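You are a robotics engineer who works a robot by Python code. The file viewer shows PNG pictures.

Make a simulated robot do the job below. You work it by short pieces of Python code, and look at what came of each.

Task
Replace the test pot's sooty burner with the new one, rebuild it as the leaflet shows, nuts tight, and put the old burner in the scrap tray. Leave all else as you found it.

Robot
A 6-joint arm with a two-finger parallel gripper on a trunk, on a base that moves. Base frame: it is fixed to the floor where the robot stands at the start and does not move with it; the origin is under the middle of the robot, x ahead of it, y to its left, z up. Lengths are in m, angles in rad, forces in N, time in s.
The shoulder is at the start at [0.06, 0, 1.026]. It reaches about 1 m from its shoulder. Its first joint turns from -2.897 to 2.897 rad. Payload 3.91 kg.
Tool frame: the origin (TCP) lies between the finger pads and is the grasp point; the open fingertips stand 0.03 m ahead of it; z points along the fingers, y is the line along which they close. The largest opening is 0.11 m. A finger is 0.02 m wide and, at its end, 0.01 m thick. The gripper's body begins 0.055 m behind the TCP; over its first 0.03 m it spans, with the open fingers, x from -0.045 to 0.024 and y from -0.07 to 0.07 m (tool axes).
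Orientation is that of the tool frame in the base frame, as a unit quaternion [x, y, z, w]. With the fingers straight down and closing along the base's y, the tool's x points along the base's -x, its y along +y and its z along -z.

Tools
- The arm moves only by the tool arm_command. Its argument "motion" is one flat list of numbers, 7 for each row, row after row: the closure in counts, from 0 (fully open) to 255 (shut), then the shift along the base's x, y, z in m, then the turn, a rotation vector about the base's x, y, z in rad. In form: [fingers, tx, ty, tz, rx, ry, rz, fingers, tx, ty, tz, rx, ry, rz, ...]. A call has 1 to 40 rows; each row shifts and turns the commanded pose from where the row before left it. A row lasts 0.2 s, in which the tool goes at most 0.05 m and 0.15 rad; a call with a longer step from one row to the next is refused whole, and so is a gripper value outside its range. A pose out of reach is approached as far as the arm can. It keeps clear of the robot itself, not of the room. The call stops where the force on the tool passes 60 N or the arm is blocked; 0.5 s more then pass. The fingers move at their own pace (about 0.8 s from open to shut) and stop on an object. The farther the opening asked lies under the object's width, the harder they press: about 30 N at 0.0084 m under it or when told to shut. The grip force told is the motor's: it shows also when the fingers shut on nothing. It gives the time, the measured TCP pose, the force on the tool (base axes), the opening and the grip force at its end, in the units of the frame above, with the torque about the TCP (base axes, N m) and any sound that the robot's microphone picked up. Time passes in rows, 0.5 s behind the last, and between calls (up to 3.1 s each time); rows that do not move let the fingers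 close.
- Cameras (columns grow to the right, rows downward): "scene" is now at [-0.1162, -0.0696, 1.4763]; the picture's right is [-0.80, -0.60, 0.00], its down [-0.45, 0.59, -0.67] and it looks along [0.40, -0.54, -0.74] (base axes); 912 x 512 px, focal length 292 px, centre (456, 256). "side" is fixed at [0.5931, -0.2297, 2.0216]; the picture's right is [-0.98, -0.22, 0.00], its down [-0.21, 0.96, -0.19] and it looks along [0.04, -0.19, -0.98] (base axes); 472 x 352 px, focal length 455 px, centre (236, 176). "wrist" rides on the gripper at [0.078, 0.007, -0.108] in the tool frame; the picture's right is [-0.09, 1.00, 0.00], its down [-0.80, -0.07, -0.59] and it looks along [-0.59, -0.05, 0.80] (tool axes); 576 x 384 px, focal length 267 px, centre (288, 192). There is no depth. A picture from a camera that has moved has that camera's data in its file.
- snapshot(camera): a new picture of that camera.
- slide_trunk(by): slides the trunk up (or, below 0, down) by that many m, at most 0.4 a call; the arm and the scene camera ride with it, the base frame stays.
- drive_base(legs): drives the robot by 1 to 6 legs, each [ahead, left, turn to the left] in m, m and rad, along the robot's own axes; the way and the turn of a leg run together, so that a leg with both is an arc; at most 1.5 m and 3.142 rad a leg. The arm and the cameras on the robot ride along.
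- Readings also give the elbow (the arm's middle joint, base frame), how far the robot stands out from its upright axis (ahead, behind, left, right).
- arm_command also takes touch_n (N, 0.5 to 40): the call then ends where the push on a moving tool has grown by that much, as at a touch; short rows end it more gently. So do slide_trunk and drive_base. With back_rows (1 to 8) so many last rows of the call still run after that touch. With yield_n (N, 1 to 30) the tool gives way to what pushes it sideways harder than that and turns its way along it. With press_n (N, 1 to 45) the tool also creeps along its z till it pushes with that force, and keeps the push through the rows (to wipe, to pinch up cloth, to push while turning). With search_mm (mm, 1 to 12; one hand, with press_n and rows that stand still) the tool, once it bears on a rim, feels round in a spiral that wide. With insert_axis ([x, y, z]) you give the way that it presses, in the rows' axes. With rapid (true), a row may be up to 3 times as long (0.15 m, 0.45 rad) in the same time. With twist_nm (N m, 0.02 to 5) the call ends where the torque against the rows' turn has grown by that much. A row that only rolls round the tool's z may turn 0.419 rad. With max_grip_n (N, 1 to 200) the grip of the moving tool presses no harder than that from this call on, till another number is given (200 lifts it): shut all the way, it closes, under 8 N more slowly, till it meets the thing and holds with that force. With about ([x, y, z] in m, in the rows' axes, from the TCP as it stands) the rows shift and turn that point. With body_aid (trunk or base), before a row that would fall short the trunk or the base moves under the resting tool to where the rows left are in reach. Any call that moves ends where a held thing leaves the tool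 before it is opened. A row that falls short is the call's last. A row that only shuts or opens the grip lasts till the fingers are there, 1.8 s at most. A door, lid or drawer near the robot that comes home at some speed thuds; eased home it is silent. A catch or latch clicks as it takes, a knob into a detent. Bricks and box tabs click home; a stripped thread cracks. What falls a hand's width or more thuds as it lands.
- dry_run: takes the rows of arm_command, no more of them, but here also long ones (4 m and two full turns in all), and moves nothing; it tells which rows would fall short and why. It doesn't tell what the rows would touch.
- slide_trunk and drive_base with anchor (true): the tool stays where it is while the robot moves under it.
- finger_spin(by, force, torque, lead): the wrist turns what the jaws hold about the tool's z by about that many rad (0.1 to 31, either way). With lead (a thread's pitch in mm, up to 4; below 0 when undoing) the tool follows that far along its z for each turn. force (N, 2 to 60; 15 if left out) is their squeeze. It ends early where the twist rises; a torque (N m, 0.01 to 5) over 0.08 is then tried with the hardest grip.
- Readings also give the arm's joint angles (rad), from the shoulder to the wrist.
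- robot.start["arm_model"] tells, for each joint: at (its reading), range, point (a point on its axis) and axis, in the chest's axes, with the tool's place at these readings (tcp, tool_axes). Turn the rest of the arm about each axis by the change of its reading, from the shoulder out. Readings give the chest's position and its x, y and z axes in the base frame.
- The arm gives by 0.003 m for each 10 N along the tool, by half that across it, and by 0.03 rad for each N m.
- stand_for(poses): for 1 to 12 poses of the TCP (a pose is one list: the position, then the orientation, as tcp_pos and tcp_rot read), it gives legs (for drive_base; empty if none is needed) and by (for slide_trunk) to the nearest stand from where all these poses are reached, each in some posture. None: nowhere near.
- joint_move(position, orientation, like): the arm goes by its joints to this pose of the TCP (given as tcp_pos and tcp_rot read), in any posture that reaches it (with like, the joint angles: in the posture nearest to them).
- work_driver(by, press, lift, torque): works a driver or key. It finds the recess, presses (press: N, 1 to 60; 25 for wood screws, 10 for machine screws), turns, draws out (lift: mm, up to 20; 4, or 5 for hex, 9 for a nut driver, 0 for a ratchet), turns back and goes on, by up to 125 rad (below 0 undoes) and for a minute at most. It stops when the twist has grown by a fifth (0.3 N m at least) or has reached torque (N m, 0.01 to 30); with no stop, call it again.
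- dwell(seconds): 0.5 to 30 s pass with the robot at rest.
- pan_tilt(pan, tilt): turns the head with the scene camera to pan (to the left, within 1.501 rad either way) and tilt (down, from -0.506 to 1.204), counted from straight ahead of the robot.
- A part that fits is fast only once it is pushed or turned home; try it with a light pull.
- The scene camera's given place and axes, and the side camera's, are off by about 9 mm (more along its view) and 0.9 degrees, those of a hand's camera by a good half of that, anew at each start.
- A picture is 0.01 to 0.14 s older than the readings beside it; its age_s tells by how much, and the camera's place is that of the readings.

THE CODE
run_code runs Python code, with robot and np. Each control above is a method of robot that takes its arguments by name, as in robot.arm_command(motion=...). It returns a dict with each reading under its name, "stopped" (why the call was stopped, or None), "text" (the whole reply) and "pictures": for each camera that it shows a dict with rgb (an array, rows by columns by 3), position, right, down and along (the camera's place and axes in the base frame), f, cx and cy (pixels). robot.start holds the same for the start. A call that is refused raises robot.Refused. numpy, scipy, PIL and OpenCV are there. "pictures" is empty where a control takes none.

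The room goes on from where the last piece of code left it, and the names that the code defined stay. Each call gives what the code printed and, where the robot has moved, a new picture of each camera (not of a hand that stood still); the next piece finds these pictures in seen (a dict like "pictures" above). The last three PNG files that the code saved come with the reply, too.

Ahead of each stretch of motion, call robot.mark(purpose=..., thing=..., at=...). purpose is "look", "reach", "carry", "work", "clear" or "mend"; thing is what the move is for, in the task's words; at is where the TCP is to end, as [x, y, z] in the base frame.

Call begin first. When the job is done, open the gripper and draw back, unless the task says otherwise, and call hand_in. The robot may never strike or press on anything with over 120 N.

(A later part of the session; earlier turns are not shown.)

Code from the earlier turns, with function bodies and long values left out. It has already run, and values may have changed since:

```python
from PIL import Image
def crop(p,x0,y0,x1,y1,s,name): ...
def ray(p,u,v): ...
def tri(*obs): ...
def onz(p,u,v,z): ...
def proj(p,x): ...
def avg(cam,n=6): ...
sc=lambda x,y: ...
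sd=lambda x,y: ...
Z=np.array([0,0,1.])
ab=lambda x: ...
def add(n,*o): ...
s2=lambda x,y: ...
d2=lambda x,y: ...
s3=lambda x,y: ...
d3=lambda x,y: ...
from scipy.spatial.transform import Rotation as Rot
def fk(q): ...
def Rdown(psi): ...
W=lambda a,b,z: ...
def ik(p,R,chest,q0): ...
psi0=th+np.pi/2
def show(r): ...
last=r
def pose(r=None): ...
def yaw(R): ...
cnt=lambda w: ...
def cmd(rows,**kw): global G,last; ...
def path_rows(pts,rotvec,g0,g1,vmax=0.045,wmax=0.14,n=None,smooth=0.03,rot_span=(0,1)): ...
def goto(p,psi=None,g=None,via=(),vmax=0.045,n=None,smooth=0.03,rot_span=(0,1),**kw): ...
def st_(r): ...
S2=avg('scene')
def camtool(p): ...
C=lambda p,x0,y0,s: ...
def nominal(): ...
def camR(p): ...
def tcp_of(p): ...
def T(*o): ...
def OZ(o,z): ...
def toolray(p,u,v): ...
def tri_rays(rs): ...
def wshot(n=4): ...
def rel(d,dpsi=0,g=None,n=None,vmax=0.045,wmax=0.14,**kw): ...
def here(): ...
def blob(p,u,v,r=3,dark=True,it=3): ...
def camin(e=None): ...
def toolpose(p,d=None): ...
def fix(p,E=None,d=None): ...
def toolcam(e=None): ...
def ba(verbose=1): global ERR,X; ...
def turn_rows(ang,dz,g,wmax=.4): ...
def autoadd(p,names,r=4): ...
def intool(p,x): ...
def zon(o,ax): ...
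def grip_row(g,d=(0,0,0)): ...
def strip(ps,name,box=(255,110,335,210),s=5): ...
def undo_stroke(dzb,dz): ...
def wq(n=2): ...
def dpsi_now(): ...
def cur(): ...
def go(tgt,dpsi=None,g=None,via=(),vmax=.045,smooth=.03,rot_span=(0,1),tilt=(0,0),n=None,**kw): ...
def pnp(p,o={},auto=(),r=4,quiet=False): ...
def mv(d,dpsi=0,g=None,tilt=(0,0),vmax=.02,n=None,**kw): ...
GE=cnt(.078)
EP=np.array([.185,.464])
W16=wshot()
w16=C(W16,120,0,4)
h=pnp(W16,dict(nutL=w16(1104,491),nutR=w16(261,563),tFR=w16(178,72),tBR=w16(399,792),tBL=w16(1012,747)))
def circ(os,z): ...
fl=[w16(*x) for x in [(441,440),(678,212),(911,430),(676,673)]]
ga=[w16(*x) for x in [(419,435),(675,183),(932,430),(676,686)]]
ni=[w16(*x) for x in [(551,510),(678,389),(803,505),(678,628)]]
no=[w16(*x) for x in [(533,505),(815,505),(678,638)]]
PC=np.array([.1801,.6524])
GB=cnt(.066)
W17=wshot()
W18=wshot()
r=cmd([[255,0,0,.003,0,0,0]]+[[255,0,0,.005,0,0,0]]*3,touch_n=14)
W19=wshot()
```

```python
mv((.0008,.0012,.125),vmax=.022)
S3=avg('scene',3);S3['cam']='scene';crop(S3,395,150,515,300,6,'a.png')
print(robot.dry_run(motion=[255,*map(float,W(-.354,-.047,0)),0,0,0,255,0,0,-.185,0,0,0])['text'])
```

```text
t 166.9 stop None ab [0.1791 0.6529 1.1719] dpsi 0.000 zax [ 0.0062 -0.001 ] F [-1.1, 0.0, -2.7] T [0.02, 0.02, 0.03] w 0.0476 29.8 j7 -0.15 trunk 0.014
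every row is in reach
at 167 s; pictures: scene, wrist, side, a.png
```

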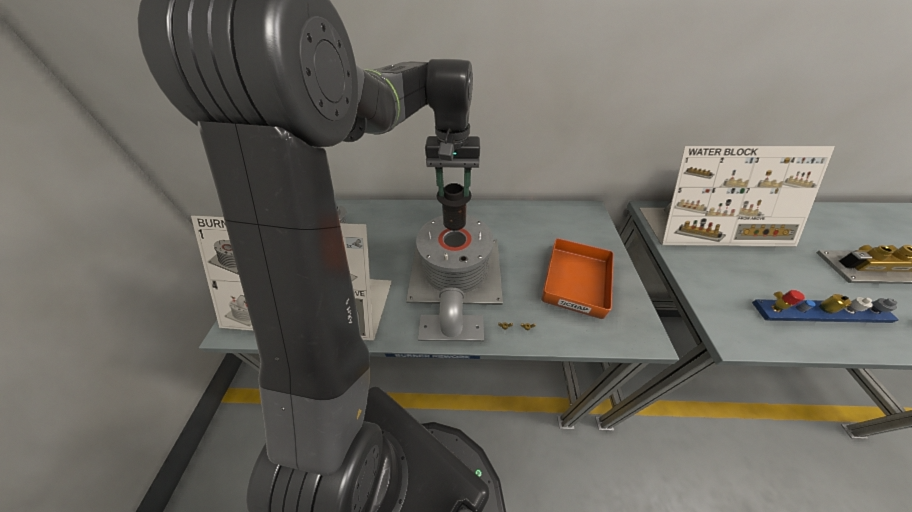

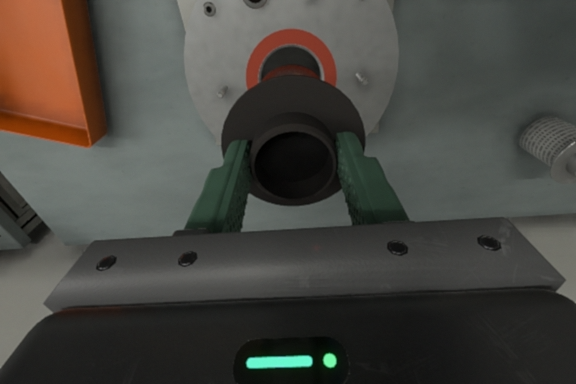

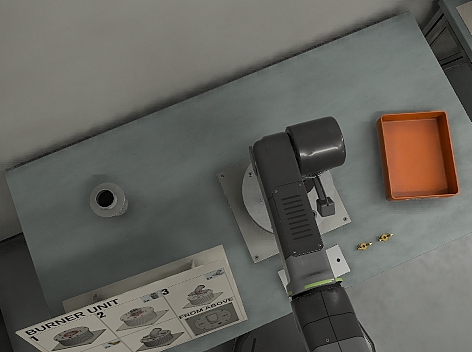

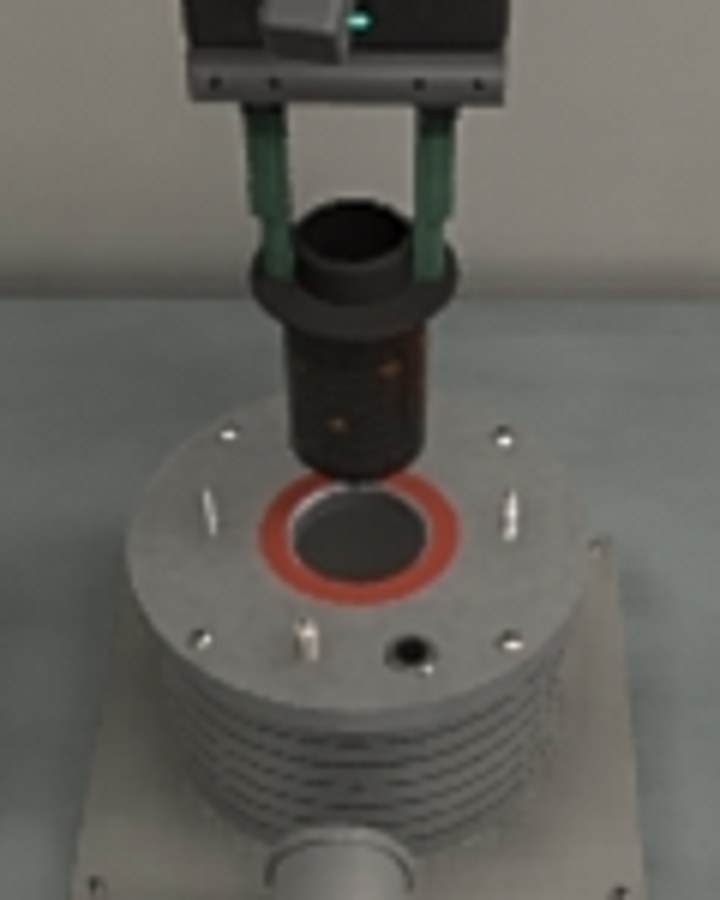

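```python
W20=wshot()
zb=zon((S3,395+358/6,150+482/6),W(.18,.6524-.029,0));print('bottom z',zb,'below tcp',1.172-zb)
TP=np.array([-.174,.608])
zt=.863+(1.172-zb)
go((*TP,max(zt,.985)+.014),via=[(.04,.635,1.175),(-.16,.61,1.15),(*TP,1.07)],smooth=.04,vmax=.04,tilt=(0,.003))
r=cmd([[255,0,0,-.002,0,0,0]]*14,touch_n=4);st_(r)
```

```text
tcp by cam [0.1798 0.6531 1.1708] dpsi -0.0024 [0.0065 0.0007]
bottom z 1.0547403955835213 below tcp 0.11725960441647865
t 170.4 stop None ab [-0.1767  0.6061  0.9994] dpsi -0.000 zax [ 0.0036 -0.0018] F [0.4, -0.1, -2.0] T [-0.02, 0.02, 0.01] w 0.0476 30.1 j7 -0.709 trunk 0.014
t 172.4 stop stopped in row 8: the force on the tool changed by as much as was asked; the commanded pose now lies on the row's line, as far along as the tool got ab [-0.1753  0.6068  0.9896] dpsi -0.000 zax [ 0.0036 -0.0018] F [0.9, 1.2, -0.3] T [0.02, 0.0, -0.05] w 0.0476 29.8 j7 -0.709 trunk 0.014
at 172 s; pictures: scene, wrist, side
```

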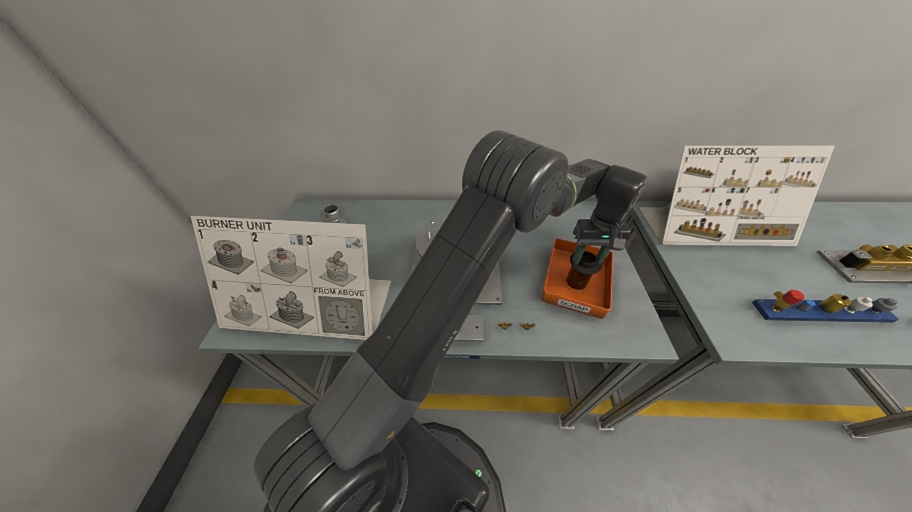

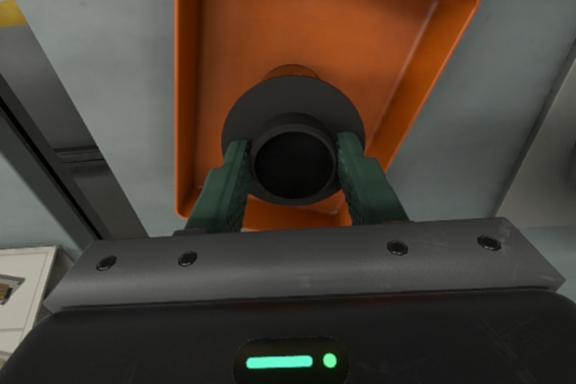

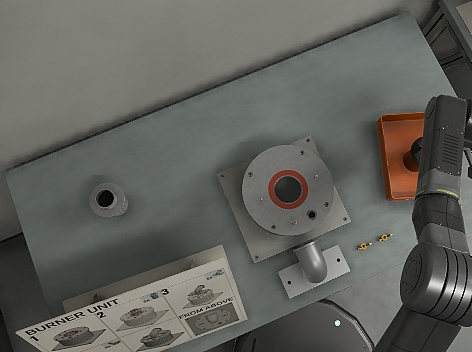

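```python
chest=np.array([0.2763,0.0868,1.1105]);Rc=Rot.from_rotvec([0,0,.0048]).as_matrix()
def armpts(p,dpsi):
    q,e=ik(Rc.T@(p-chest),Rc.T@Rdown(psi0+dpsi),np.zeros(3),np.array([1,.5,0,1.2,0,1.4,0]))
    return q,e,[Rc@x+chest for x in fk(q)[2]]
q,e,pts=armpts(W(.2093,.6196,1.17),0)
from PIL import ImageDraw
im=Image.fromarray(np.clip(S2['rgb']*1.6,0,255).astype('uint8')).crop((30,0,530,260)).resize((1500,780),Image.BICUBIC);d=ImageDraw.Draw(im)
fa=(pts[5]-pts[4]);n_=np.cross(Z,pts[4]-pts[1]);n_/=np.linalg.norm(n_);fa-=n_*(fa@n_)
for x in [pts[3],pts[4],pts[4]+fa*.33,pts[4]+fa*.66,pts[4]+fa,pts[5],pts[6]]:
    u,v=(proj(fix(S2),x)-[30,0])*3;dep=(x-fix(S2)['position'])@fix(S2)['along'];rr=.05/dep*291.8*3
    d.ellipse([u-4,v-4,u+4,v+4],fill='red');d.ellipse([u-rr,v-rr,u+rr,v+rr],outline='yellow')
im.save('a.png')
edge=np.array([X['lfTR']+(X['lfTL']-X['lfTR'])*t for t in np.linspace(0,1,60)])
for p in [(.582,.802,.986),(.582,.802,1.03),(.57,.795,1.08),(.5,.77,1.12),(.4,.73,1.17),(.582,.802,1.10)]:
    q,e,pts=armpts(W(*p),0);fa=(pts[5]-pts[4]);n_=np.cross(Z,pts[4]-pts[1]);n_/=np.linalg.norm(n_);fa-=n_*(fa@n_)
    seg=lambda a,b:min(np.linalg.norm(edge-(a+(b-a)*t),axis=1).min() for t in np.linspace(0,1,40))
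    print(p,q.round(2),round(e,4),'upper %.3f fore %.3f'%(seg(pts[1],pts[3]),seg(pts[4]-fa*.45,pts[4]+fa)),ab(pts[3]),ab(pts[4]))
```

```text
(0.582, 0.802, 0.986) [ 0.51  1.2   0.    0.58 -0.    1.36  0.45] 0.0 upper 0.212 fore 0.108 [0.4912 0.4659 1.3138] [0.536  0.558  1.2413]
(0.582, 0.802, 1.03) [ 0.51  1.16 -0.    0.54 -0.    1.45  0.45] 0.0 upper 0.229 fore 0.135 [0.4873 0.4579 1.3296] [0.5345 0.5551 1.2656]
(0.57, 0.795, 1.08) [ 0.52  1.09  0.    0.54 -0.    1.51  0.44] 0.0 upper 0.255 fore 0.170 [0.4766 0.4448 1.3555] [0.5246 0.5462 1.299 ]
(0.5, 0.77, 1.12) [ 0.6   0.93 -0.    0.73 -0.    1.48  0.36] 0.0 upper 0.301 fore 0.215 [0.4356 0.4161 1.4082] [0.4746 0.519  1.3477]
(0.4, 0.73, 1.17) [ 0.73  0.75  0.    0.92 -0.    1.47  0.23] 0.0 upper 0.347 fore 0.262 [0.3826 0.3711 1.4598] [0.4078 0.4779 1.3989]
(0.582, 0.802, 1.1) [ 0.51  1.11  0.    0.43 -0.    1.6   0.45] 0.0 upper 0.246 fore 0.172 [0.4829 0.4487 1.3462] [0.5337 0.5534 1.299 ]
at 172 s; pictures: a.png
```

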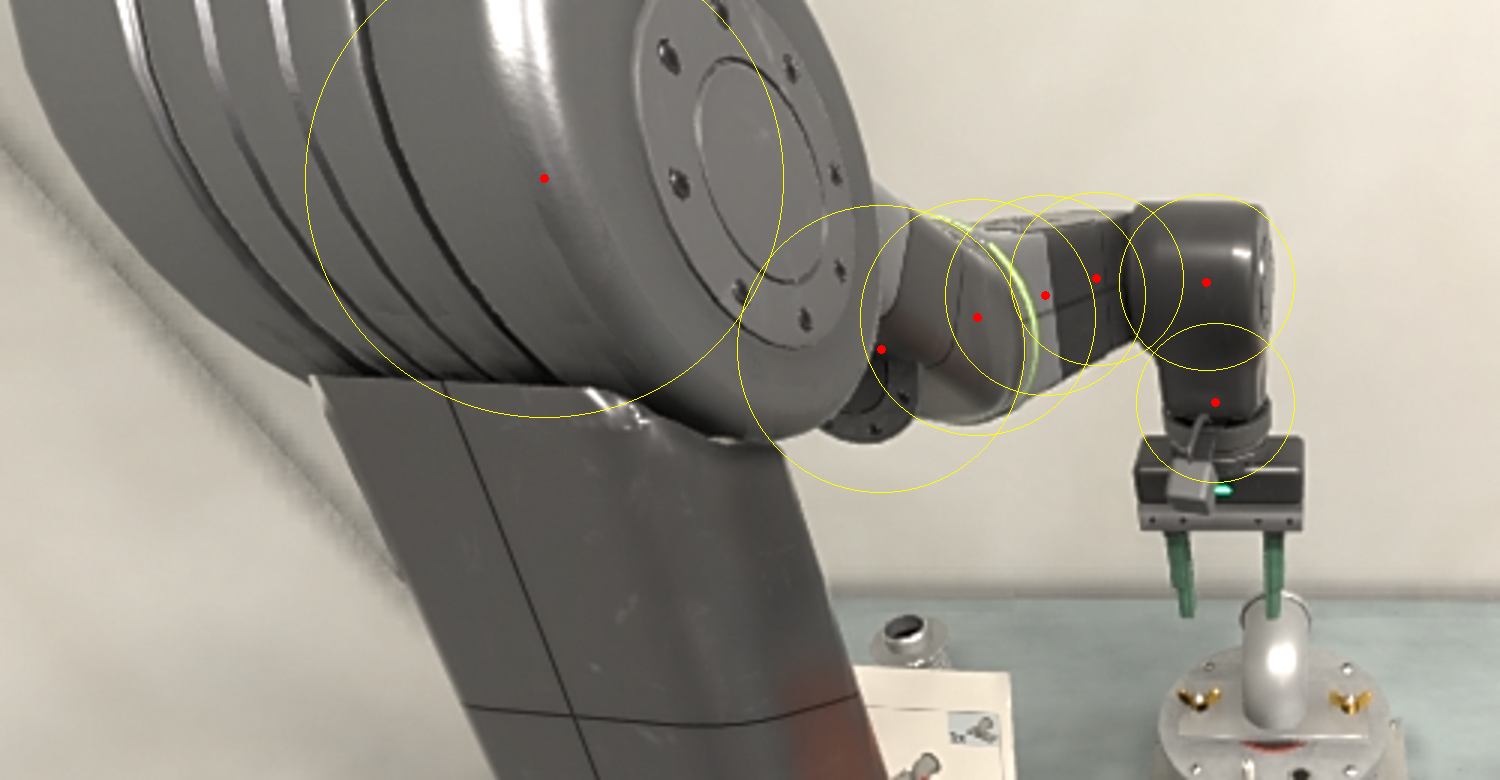

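```python
GB=cnt(.072)
robot.mark(purpose='clear',thing='sooty burner',at=list(map(float,W(*TP,1.08))))
r=cmd([grip_row(GB)])
NB=np.array([.582,.802])
robot.mark(purpose='reach',thing='new burner',at=list(map(float,W(*NB,.986))))
go((*NB,1.035),0,via=[(-.175,.607,1.09),(.18,.715,1.11),(.48,.785,1.10),(*NB,1.075)],smooth=.04)
W21=wshot();crop(W21,170,20,420,220,5,'a.png')
```

```text
t 179.5 stop None ab [0.5813 0.8003 1.0376] dpsi -0.000 zax [0.0027 0.0009] F [-0.6, 0.6, -0.4] T [-0.01, 0.0, -0.02] w 0.0729 0.0 j7 0.45 trunk 0.014
tcp by cam [0.5809 0.8014 1.0377] dpsi 0.0009 [ 0.0034 -0.001 ]
at 179 s; pictures: scene, wrist, side, a.png
```

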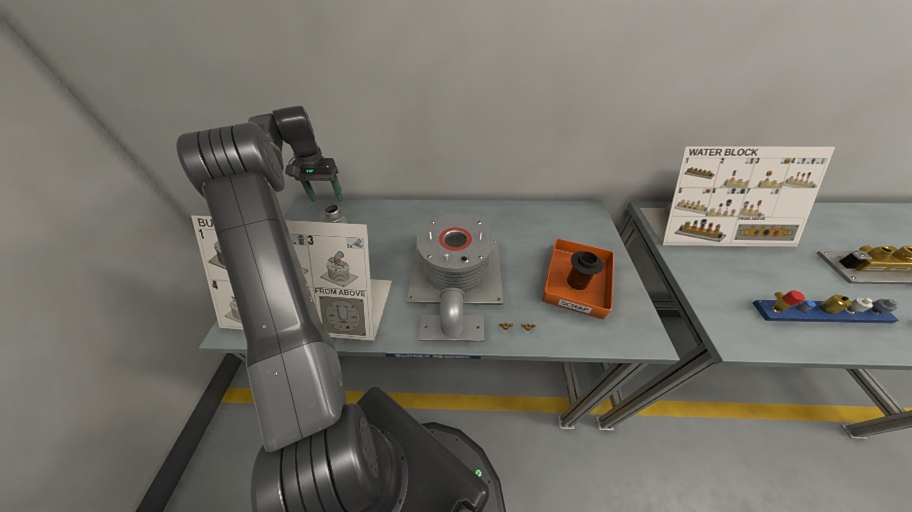

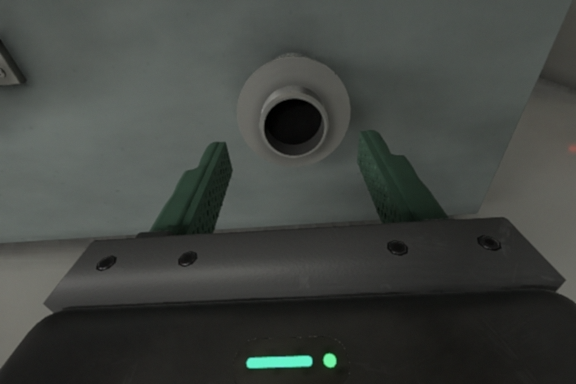

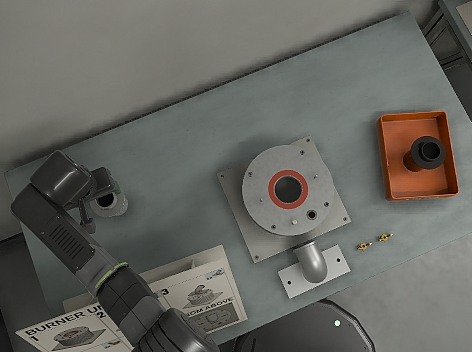

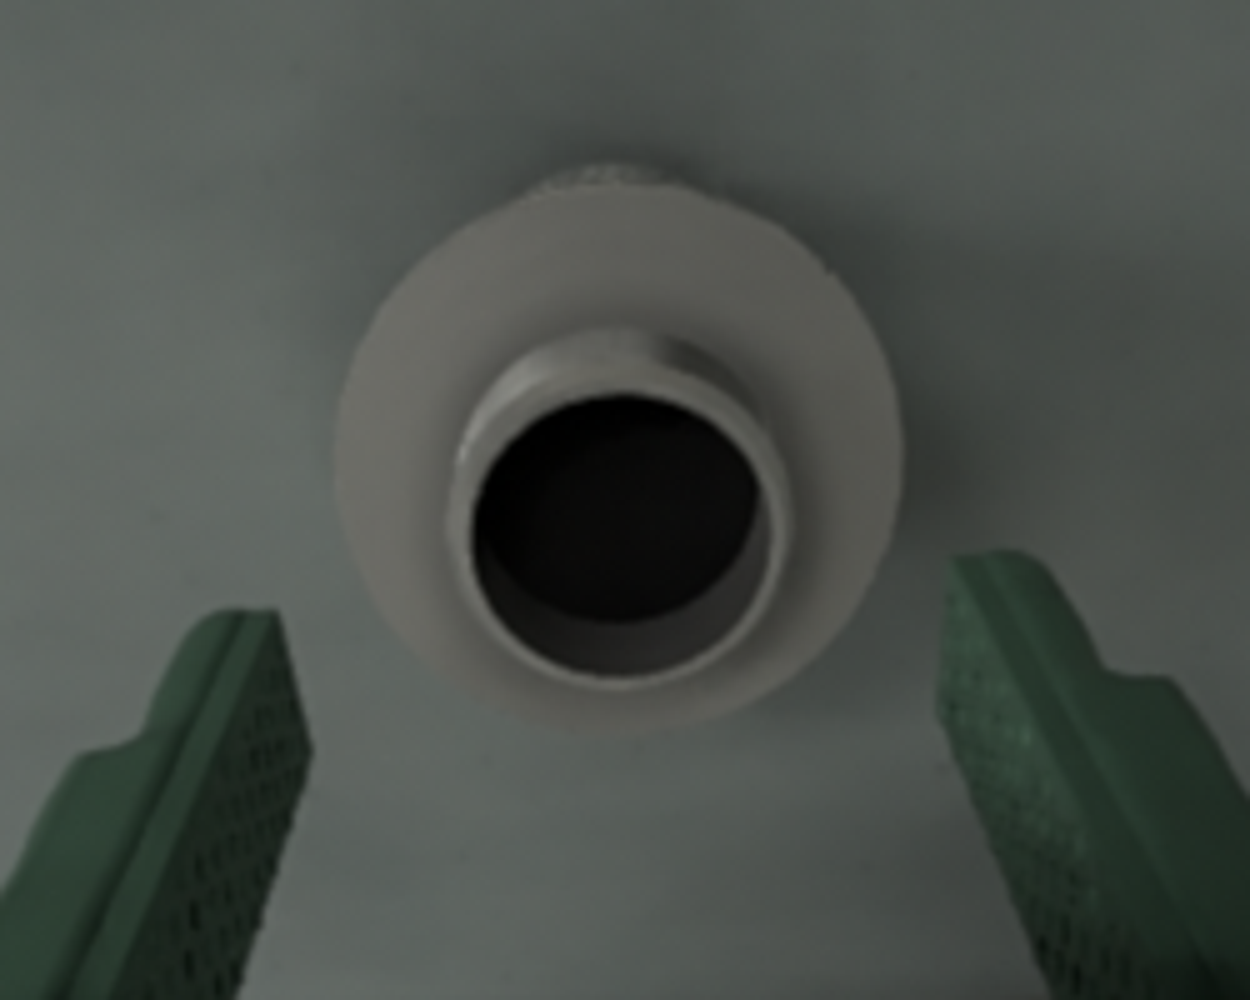

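```python
w21=C(W21,170,20,5)
fl=[w21(*x) for x in [(333,462),(615,182),(904,445),(620,739)]]
ni=[w21(*x) for x in [(471,540),(622,394),(771,530),(620,679)]]
for z in (.951,.954,.957): print(z,circ(fl,z),circ(ni,z+.0185))
print(ab(toolpose(W21)[0]))
```

```text
0.951 (array([0.582 , 0.8044]), np.float64(0.0428), np.float64(0.0001)) (array([0.5822, 0.8043]), np.float64(0.021), np.float64(0.0001))
0.954 (array([0.5821, 0.8032]), np.float64(0.0421), np.float64(0.0001)) (array([0.5822, 0.8029]), np.float64(0.0206), np.float64(0.0001))
0.957 (array([0.5821, 0.802 ]), np.float64(0.0414), np.float64(0.0001)) (array([0.5822, 0.8016]), np.float64(0.0202), np.float64(0.0001))
[0.5809 0.8013 1.0382]
at 179 s; pictures: none, as the robot has not moved
```

```python
h=ab(toolpose(W21)[0])
mv(np.array([.5819,.8022,.9880])-h,vmax=.018,g=cnt(.064))
W22=wshot();strip([W18,W22],'a.png',box=(190,50,400,230),s=4)
```

```text
t 180.6 stop None ab [0.5839 0.8048 0.9855] dpsi 0.000 zax [-0.0009  0.0027] F [0.4, 0.2, 0.6] T [0.03, -0.02, -0.01] w 0.0637 0.0 j7 0.45 trunk 0.014
tcp by cam [0.5827 0.8046 0.9853] dpsi 0.0010 [-0.0017  0.0039]
at 181 s; pictures: scene, wrist, side, a.png
```

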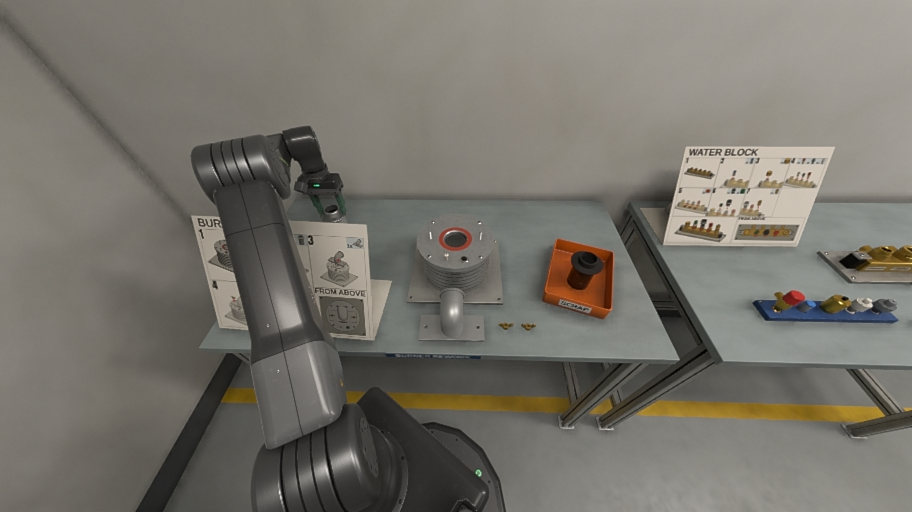

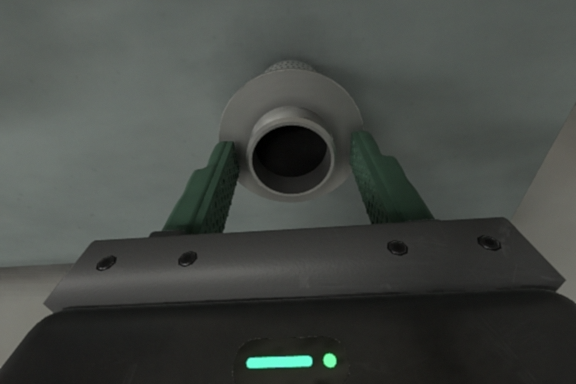

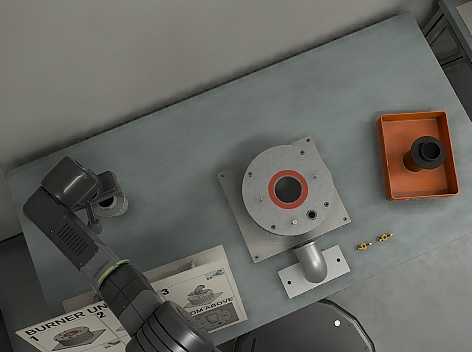

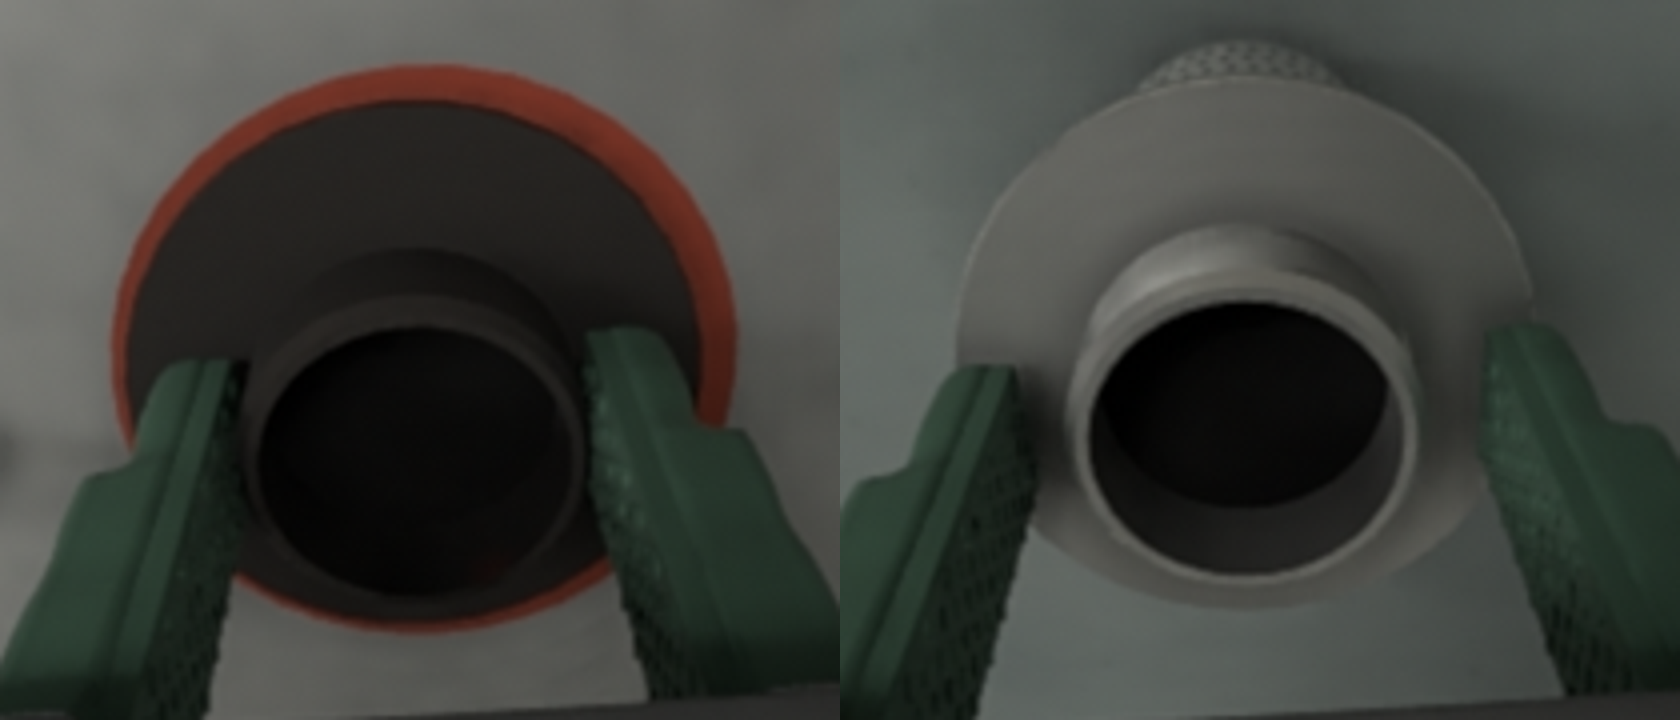

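```python
robot.mark(purpose='carry',thing='new burner',at=list(map(float,W(*PC,1.029))))
r=cmd([grip_row(255,(-.001,-.0013,.001)),grip_row(255)]);st_(r)
if .044<r['grip_width']<.05:
    go((*PC,1.150),0,via=[(.582,.802,1.06),(.42,.745,1.175),(.22,.667,1.175),(*PC,1.17)],smooth=.03,vmax=.04)
    W23=wshot();crop(W23,170,0,420,220,5,'a.png')
    S4=avg('scene',3);S4['cam']='scene';crop(S4,395,150,515,300,6,'b.png')
    for n in ['nutL','nutR','tBR','tBL','tFR','tFL','sight']: print(n,(proj(fix(W23),X[n])-[170,0])*5)
```

```text
t 181.8 stop None ab [0.5819 0.8026 0.9878] dpsi -0.000 zax [-0.0009 -0.0018] F [0.1, -0.7, 0.5] T [-0.03, -0.02, 0.0] w 0.0473 29.8 j7 0.452 trunk 0.014
t 186.2 stop None ab [0.178  0.654  1.1502] dpsi -0.000 zax [-0.0009 -0.0018] F [0.7, -0.4, -2.2] T [0.03, -0.02, -0.02] w 0.0473 29.8 j7 -0.148 trunk 0.014
tcp by cam [0.1786 0.6538 1.1496] dpsi -0.0001 [ 0.0001 -0.0006]
nutL [1009.5976  445.4683]
nutR [233.5316 508.3192]
tBR [339.5077 778.7885]
tBL [944.214  731.9209]
tFR [172.5328  54.2212]
tFL [1005.8555  -37.5235]
sight [417.72   -43.1316]
at 186 s; pictures: scene, wrist, side, a.png, b.png
```

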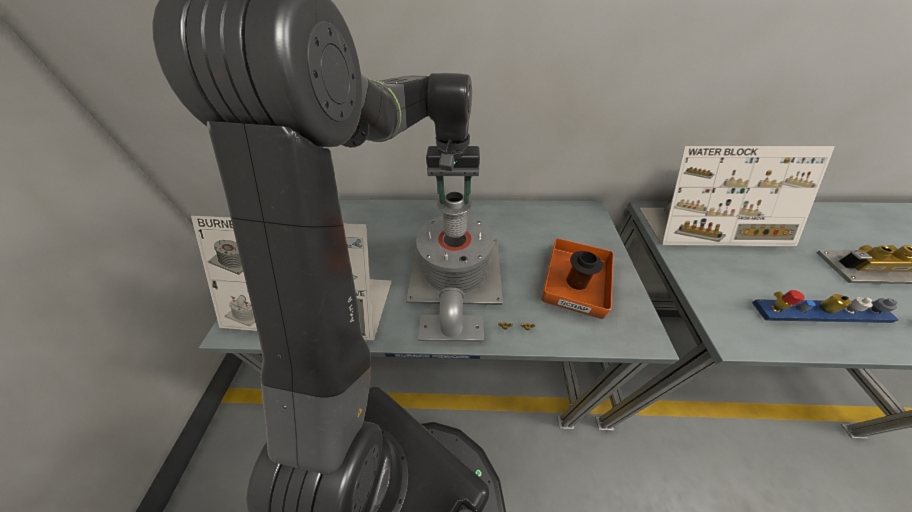

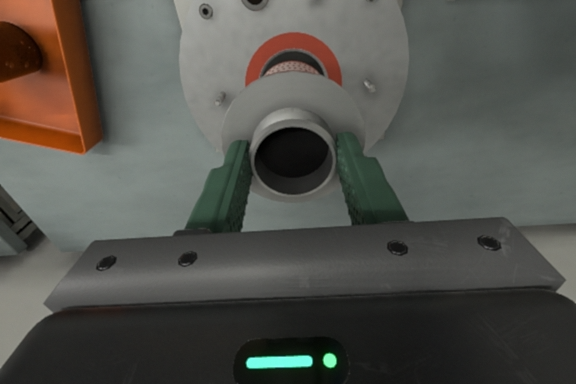

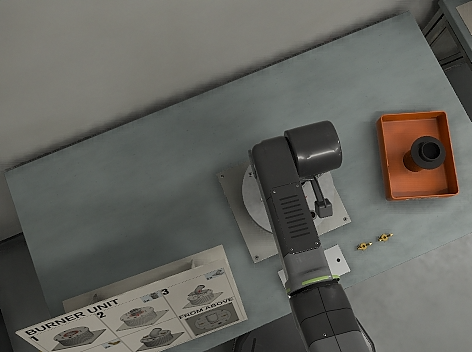

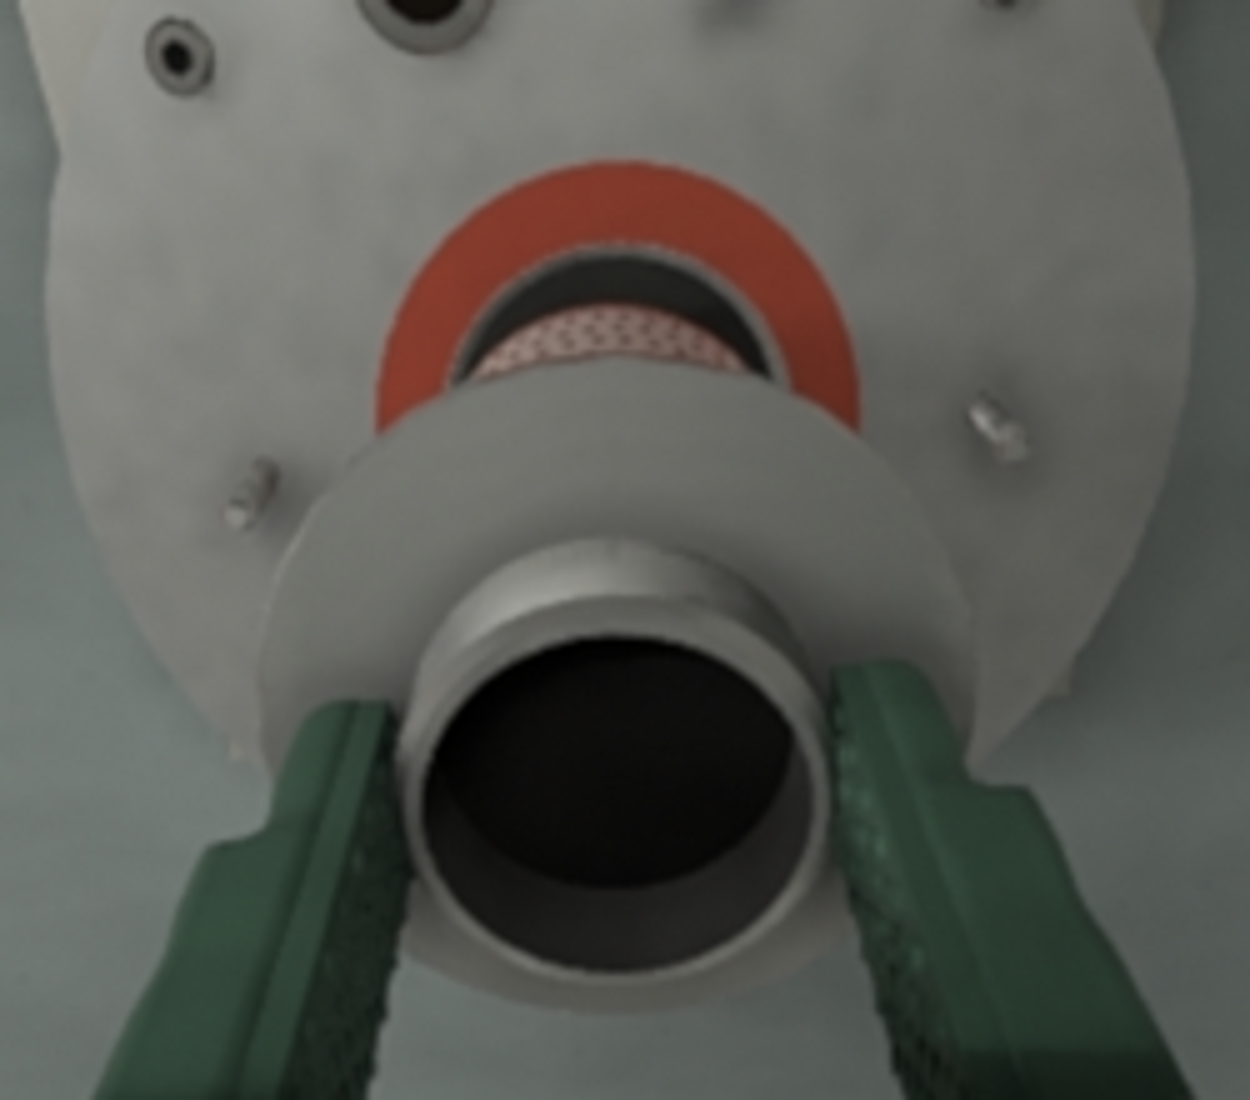

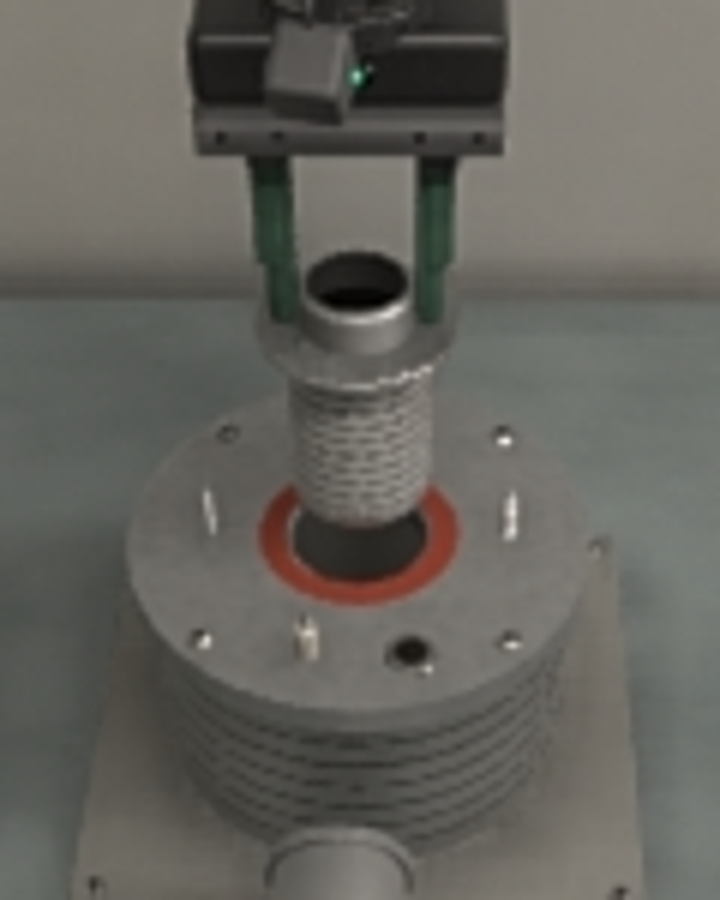

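```python
w23=C(W23,170,0,5)
h=pnp(W23,dict(nutL=w23(1012,447),nutR=w23(238,513),tFR=w23(177,56)))
fl=[w23(*x) for x in [(258,660),(617,357),(977,650),(617,1014)]]
ni=[w23(*x) for x in [(421,812),(618,635),(813,803),(617,972)]]
for z in (1.115,1.118,1.121): print(z,circ(fl,z),circ(ni,z+.0185))
print('bottom',circ([w23(*x) for x in [(467,380),(612,303),(762,372)]],h[2]-.125))
print('hole',circ([w23(*x) for x in [(454,383),(617,253),(778,378)]],.992))
print('gasket',circ([w23(*x) for x in [(376,420),(617,160),(860,410)]],.994))
```

```text
pnp [0.178  0.6533 1.15  ] dpsi -0.0011 [-0.0005  0.0005] d [-0.0007  0.     -0.      0.     -0.0001 -0.0005] res px [ 0.2  0.1 -0.1 -0.5 -0.1  0.3]
1.115 (array([0.1783, 0.6527]), np.float64(0.042), np.float64(0.0)) (array([0.1781, 0.6525]), np.float64(0.0208), np.float64(0.0001))
1.118 (array([0.1784, 0.6511]), np.float64(0.0411), np.float64(0.0)) (array([0.1782, 0.6507]), np.float64(0.0202), np.float64(0.0001))
1.121 (array([0.1785, 0.6496]), np.float64(0.0402), np.float64(0.0)) (array([0.1783, 0.649 ]), np.float64(0.0197), np.float64(0.0001))
bottom (array([0.1791, 0.6551]), np.float64(0.032), np.float64(0.0))
hole (array([0.1796, 0.6534]), np.float64(0.0321), np.float64(0.0))
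gasket (array([0.1799, 0.6526]), np.float64(0.0457), np.float64(0.0))
at 186 s; pictures: none, as the robot has not moved
```

```python
rows=[grip_row(255,(.0005,.0001,-.005))]*3+[grip_row(255,(0,0,-.005))]*19+[grip_row(255,(0,0,-.002))]*8
r=cmd(rows,touch_n=7);st_(r)
W24=wshot();strip([W18,W24],'a.png',box=(130,40,460,230),s=3)
```

```text
t 188.4 stop stopped in row 9: the force on the tool changed by as much as was asked; the commanded pose now lies on the row's line, as far along as the tool got ab [0.1799 0.6522 1.1143] dpsi -0.000 zax [-0.0009 -0.0018] F [-0.2, -1.2, -1.3] T [-0.03, 0.12, -0.01] w 0.0473 30.3 j7 -0.141 trunk 0.014
tcp by cam [0.1802 0.6512 1.1149] dpsi -0.0007 [-0.0028 -0.0011]
at 188 s; pictures: scene, wrist, side, a.png
```

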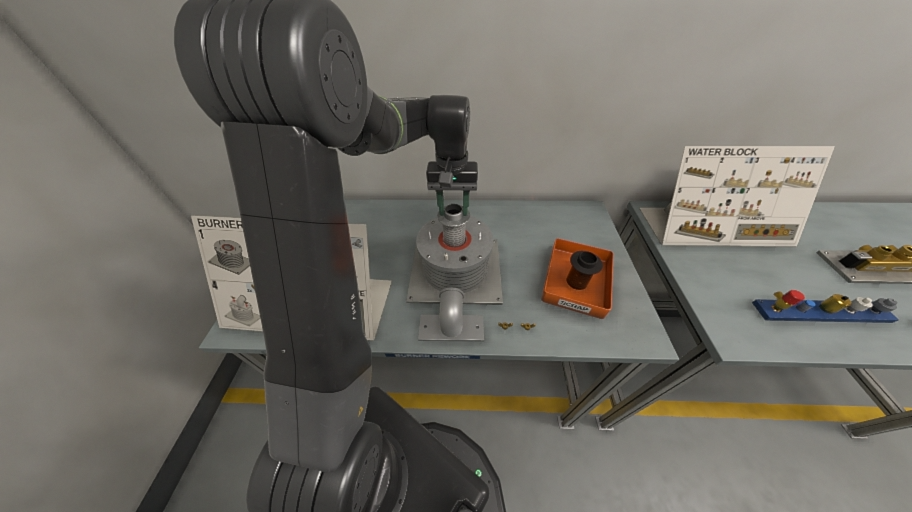

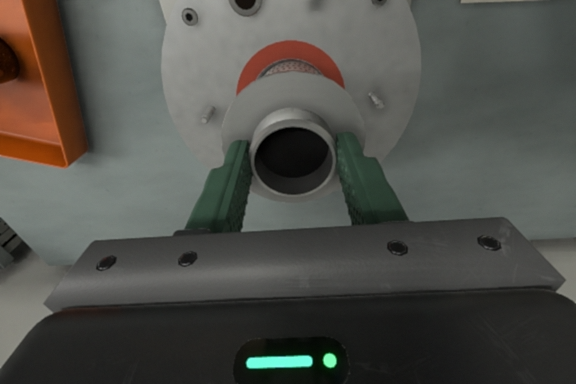

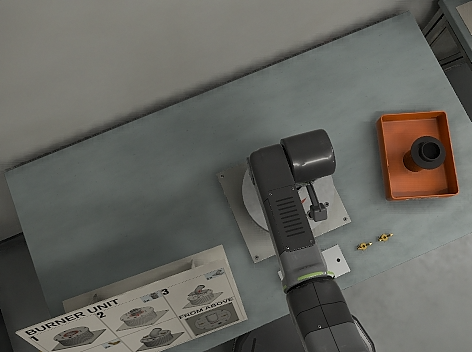

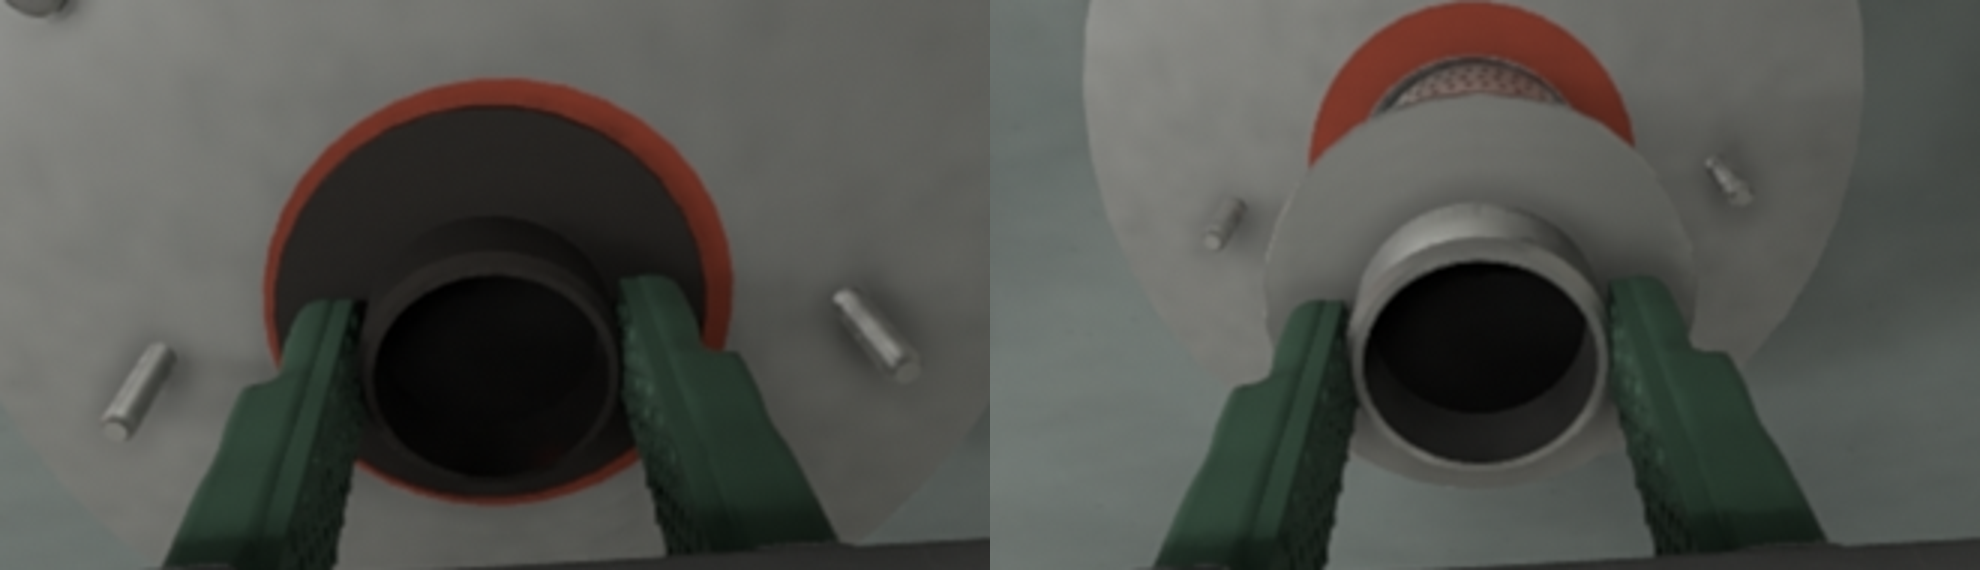

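```python
W24=wshot(8);crop(W24,225,30,355,110,11,'a.png')
S5=avg('scene',6);S5['cam']='scene';crop(S5,425,195,490,260,14,'b.png')
print(ab(np.array(last['ft_force'])),ab(np.array(last['wrist_torque'])))
```

```text
tcp by cam [0.1802 0.6512 1.1149] dpsi -0.0007 [-0.0028 -0.0011]
[-0.8536  0.8668 -1.3   ] [ 0.0445 -0.1154 -0.01  ]
at 188 s; pictures: a.png, b.png
```

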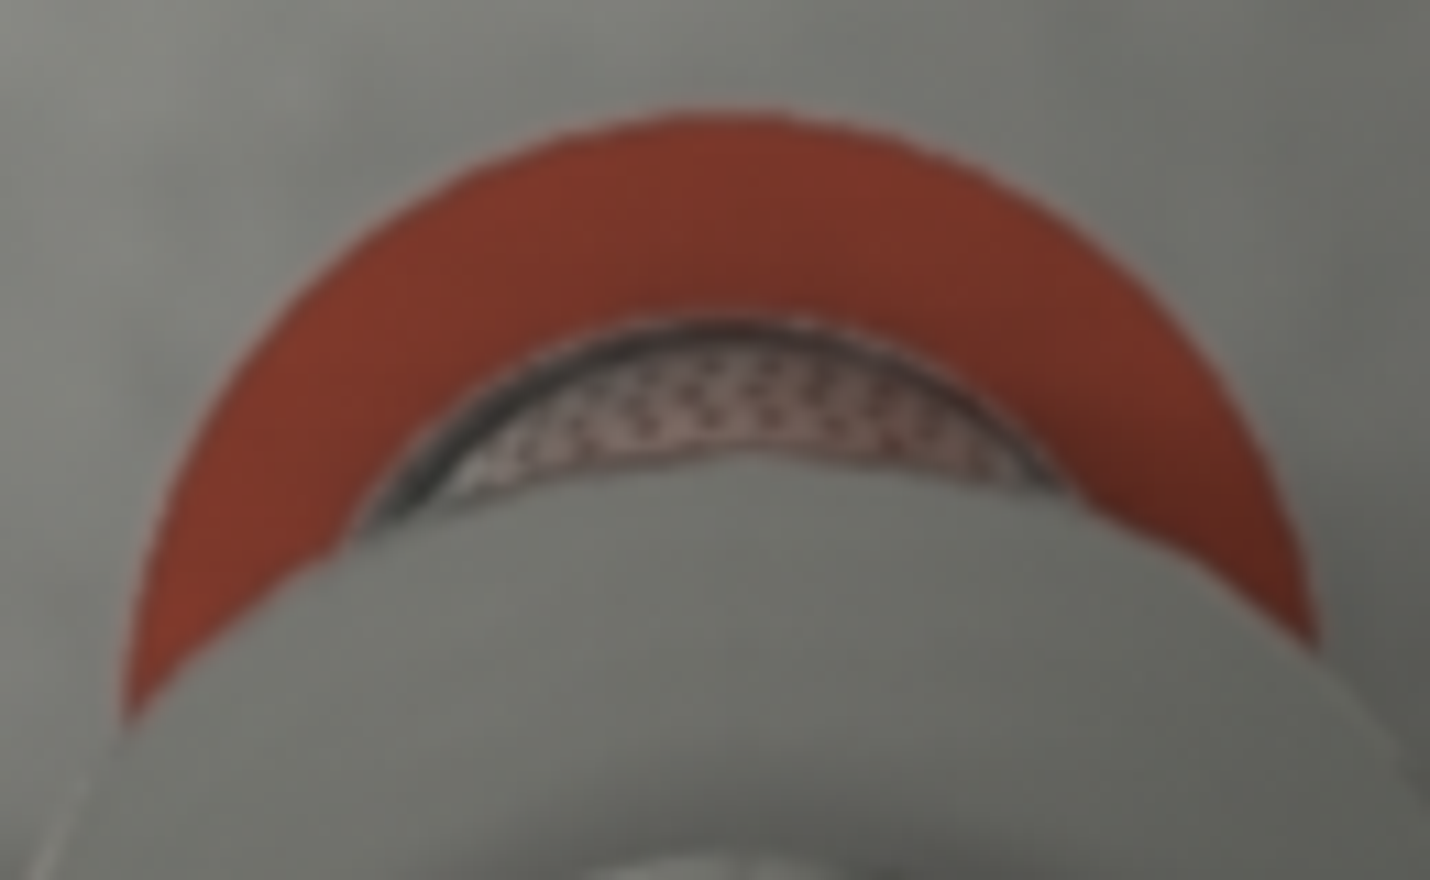

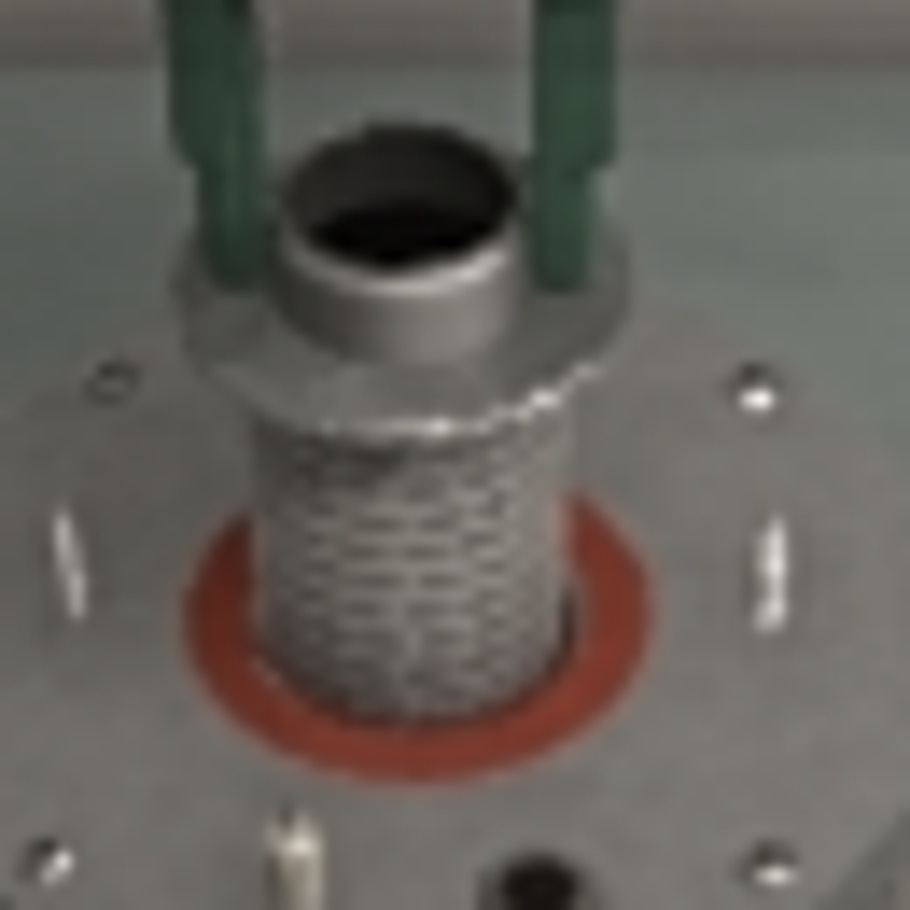

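```python
rows=[grip_row(255,(-.0012,0,0))]+[grip_row(255,(0,0,-.002))]*3+[grip_row(255,(0,0,-.005))]*14+[grip_row(255,(0,0,-.002))]*8
r=cmd(rows,touch_n=7);st_(r)
W24=wshot();strip([W17,W24],'a.png',box=(130,40,460,230),s=3)
```

```text
t 193.9 stop stopped in row 25: the force on the tool changed by as much as was asked; the commanded pose now lies on the row's line, as far along as the tool got ab [0.181  0.653  1.0306] dpsi -0.000 zax [-0.0009 -0.0018] F [0.5, 0.4, -0.3] T [-0.06, 0.03, 0.0] w 0.0473 29.7 j7 -0.145 trunk 0.014
tcp by cam [0.1801 0.6536 1.0313] dpsi -0.0020 [-0.0002  0.0005]
at 194 s; pictures: scene, wrist, side, a.png
```

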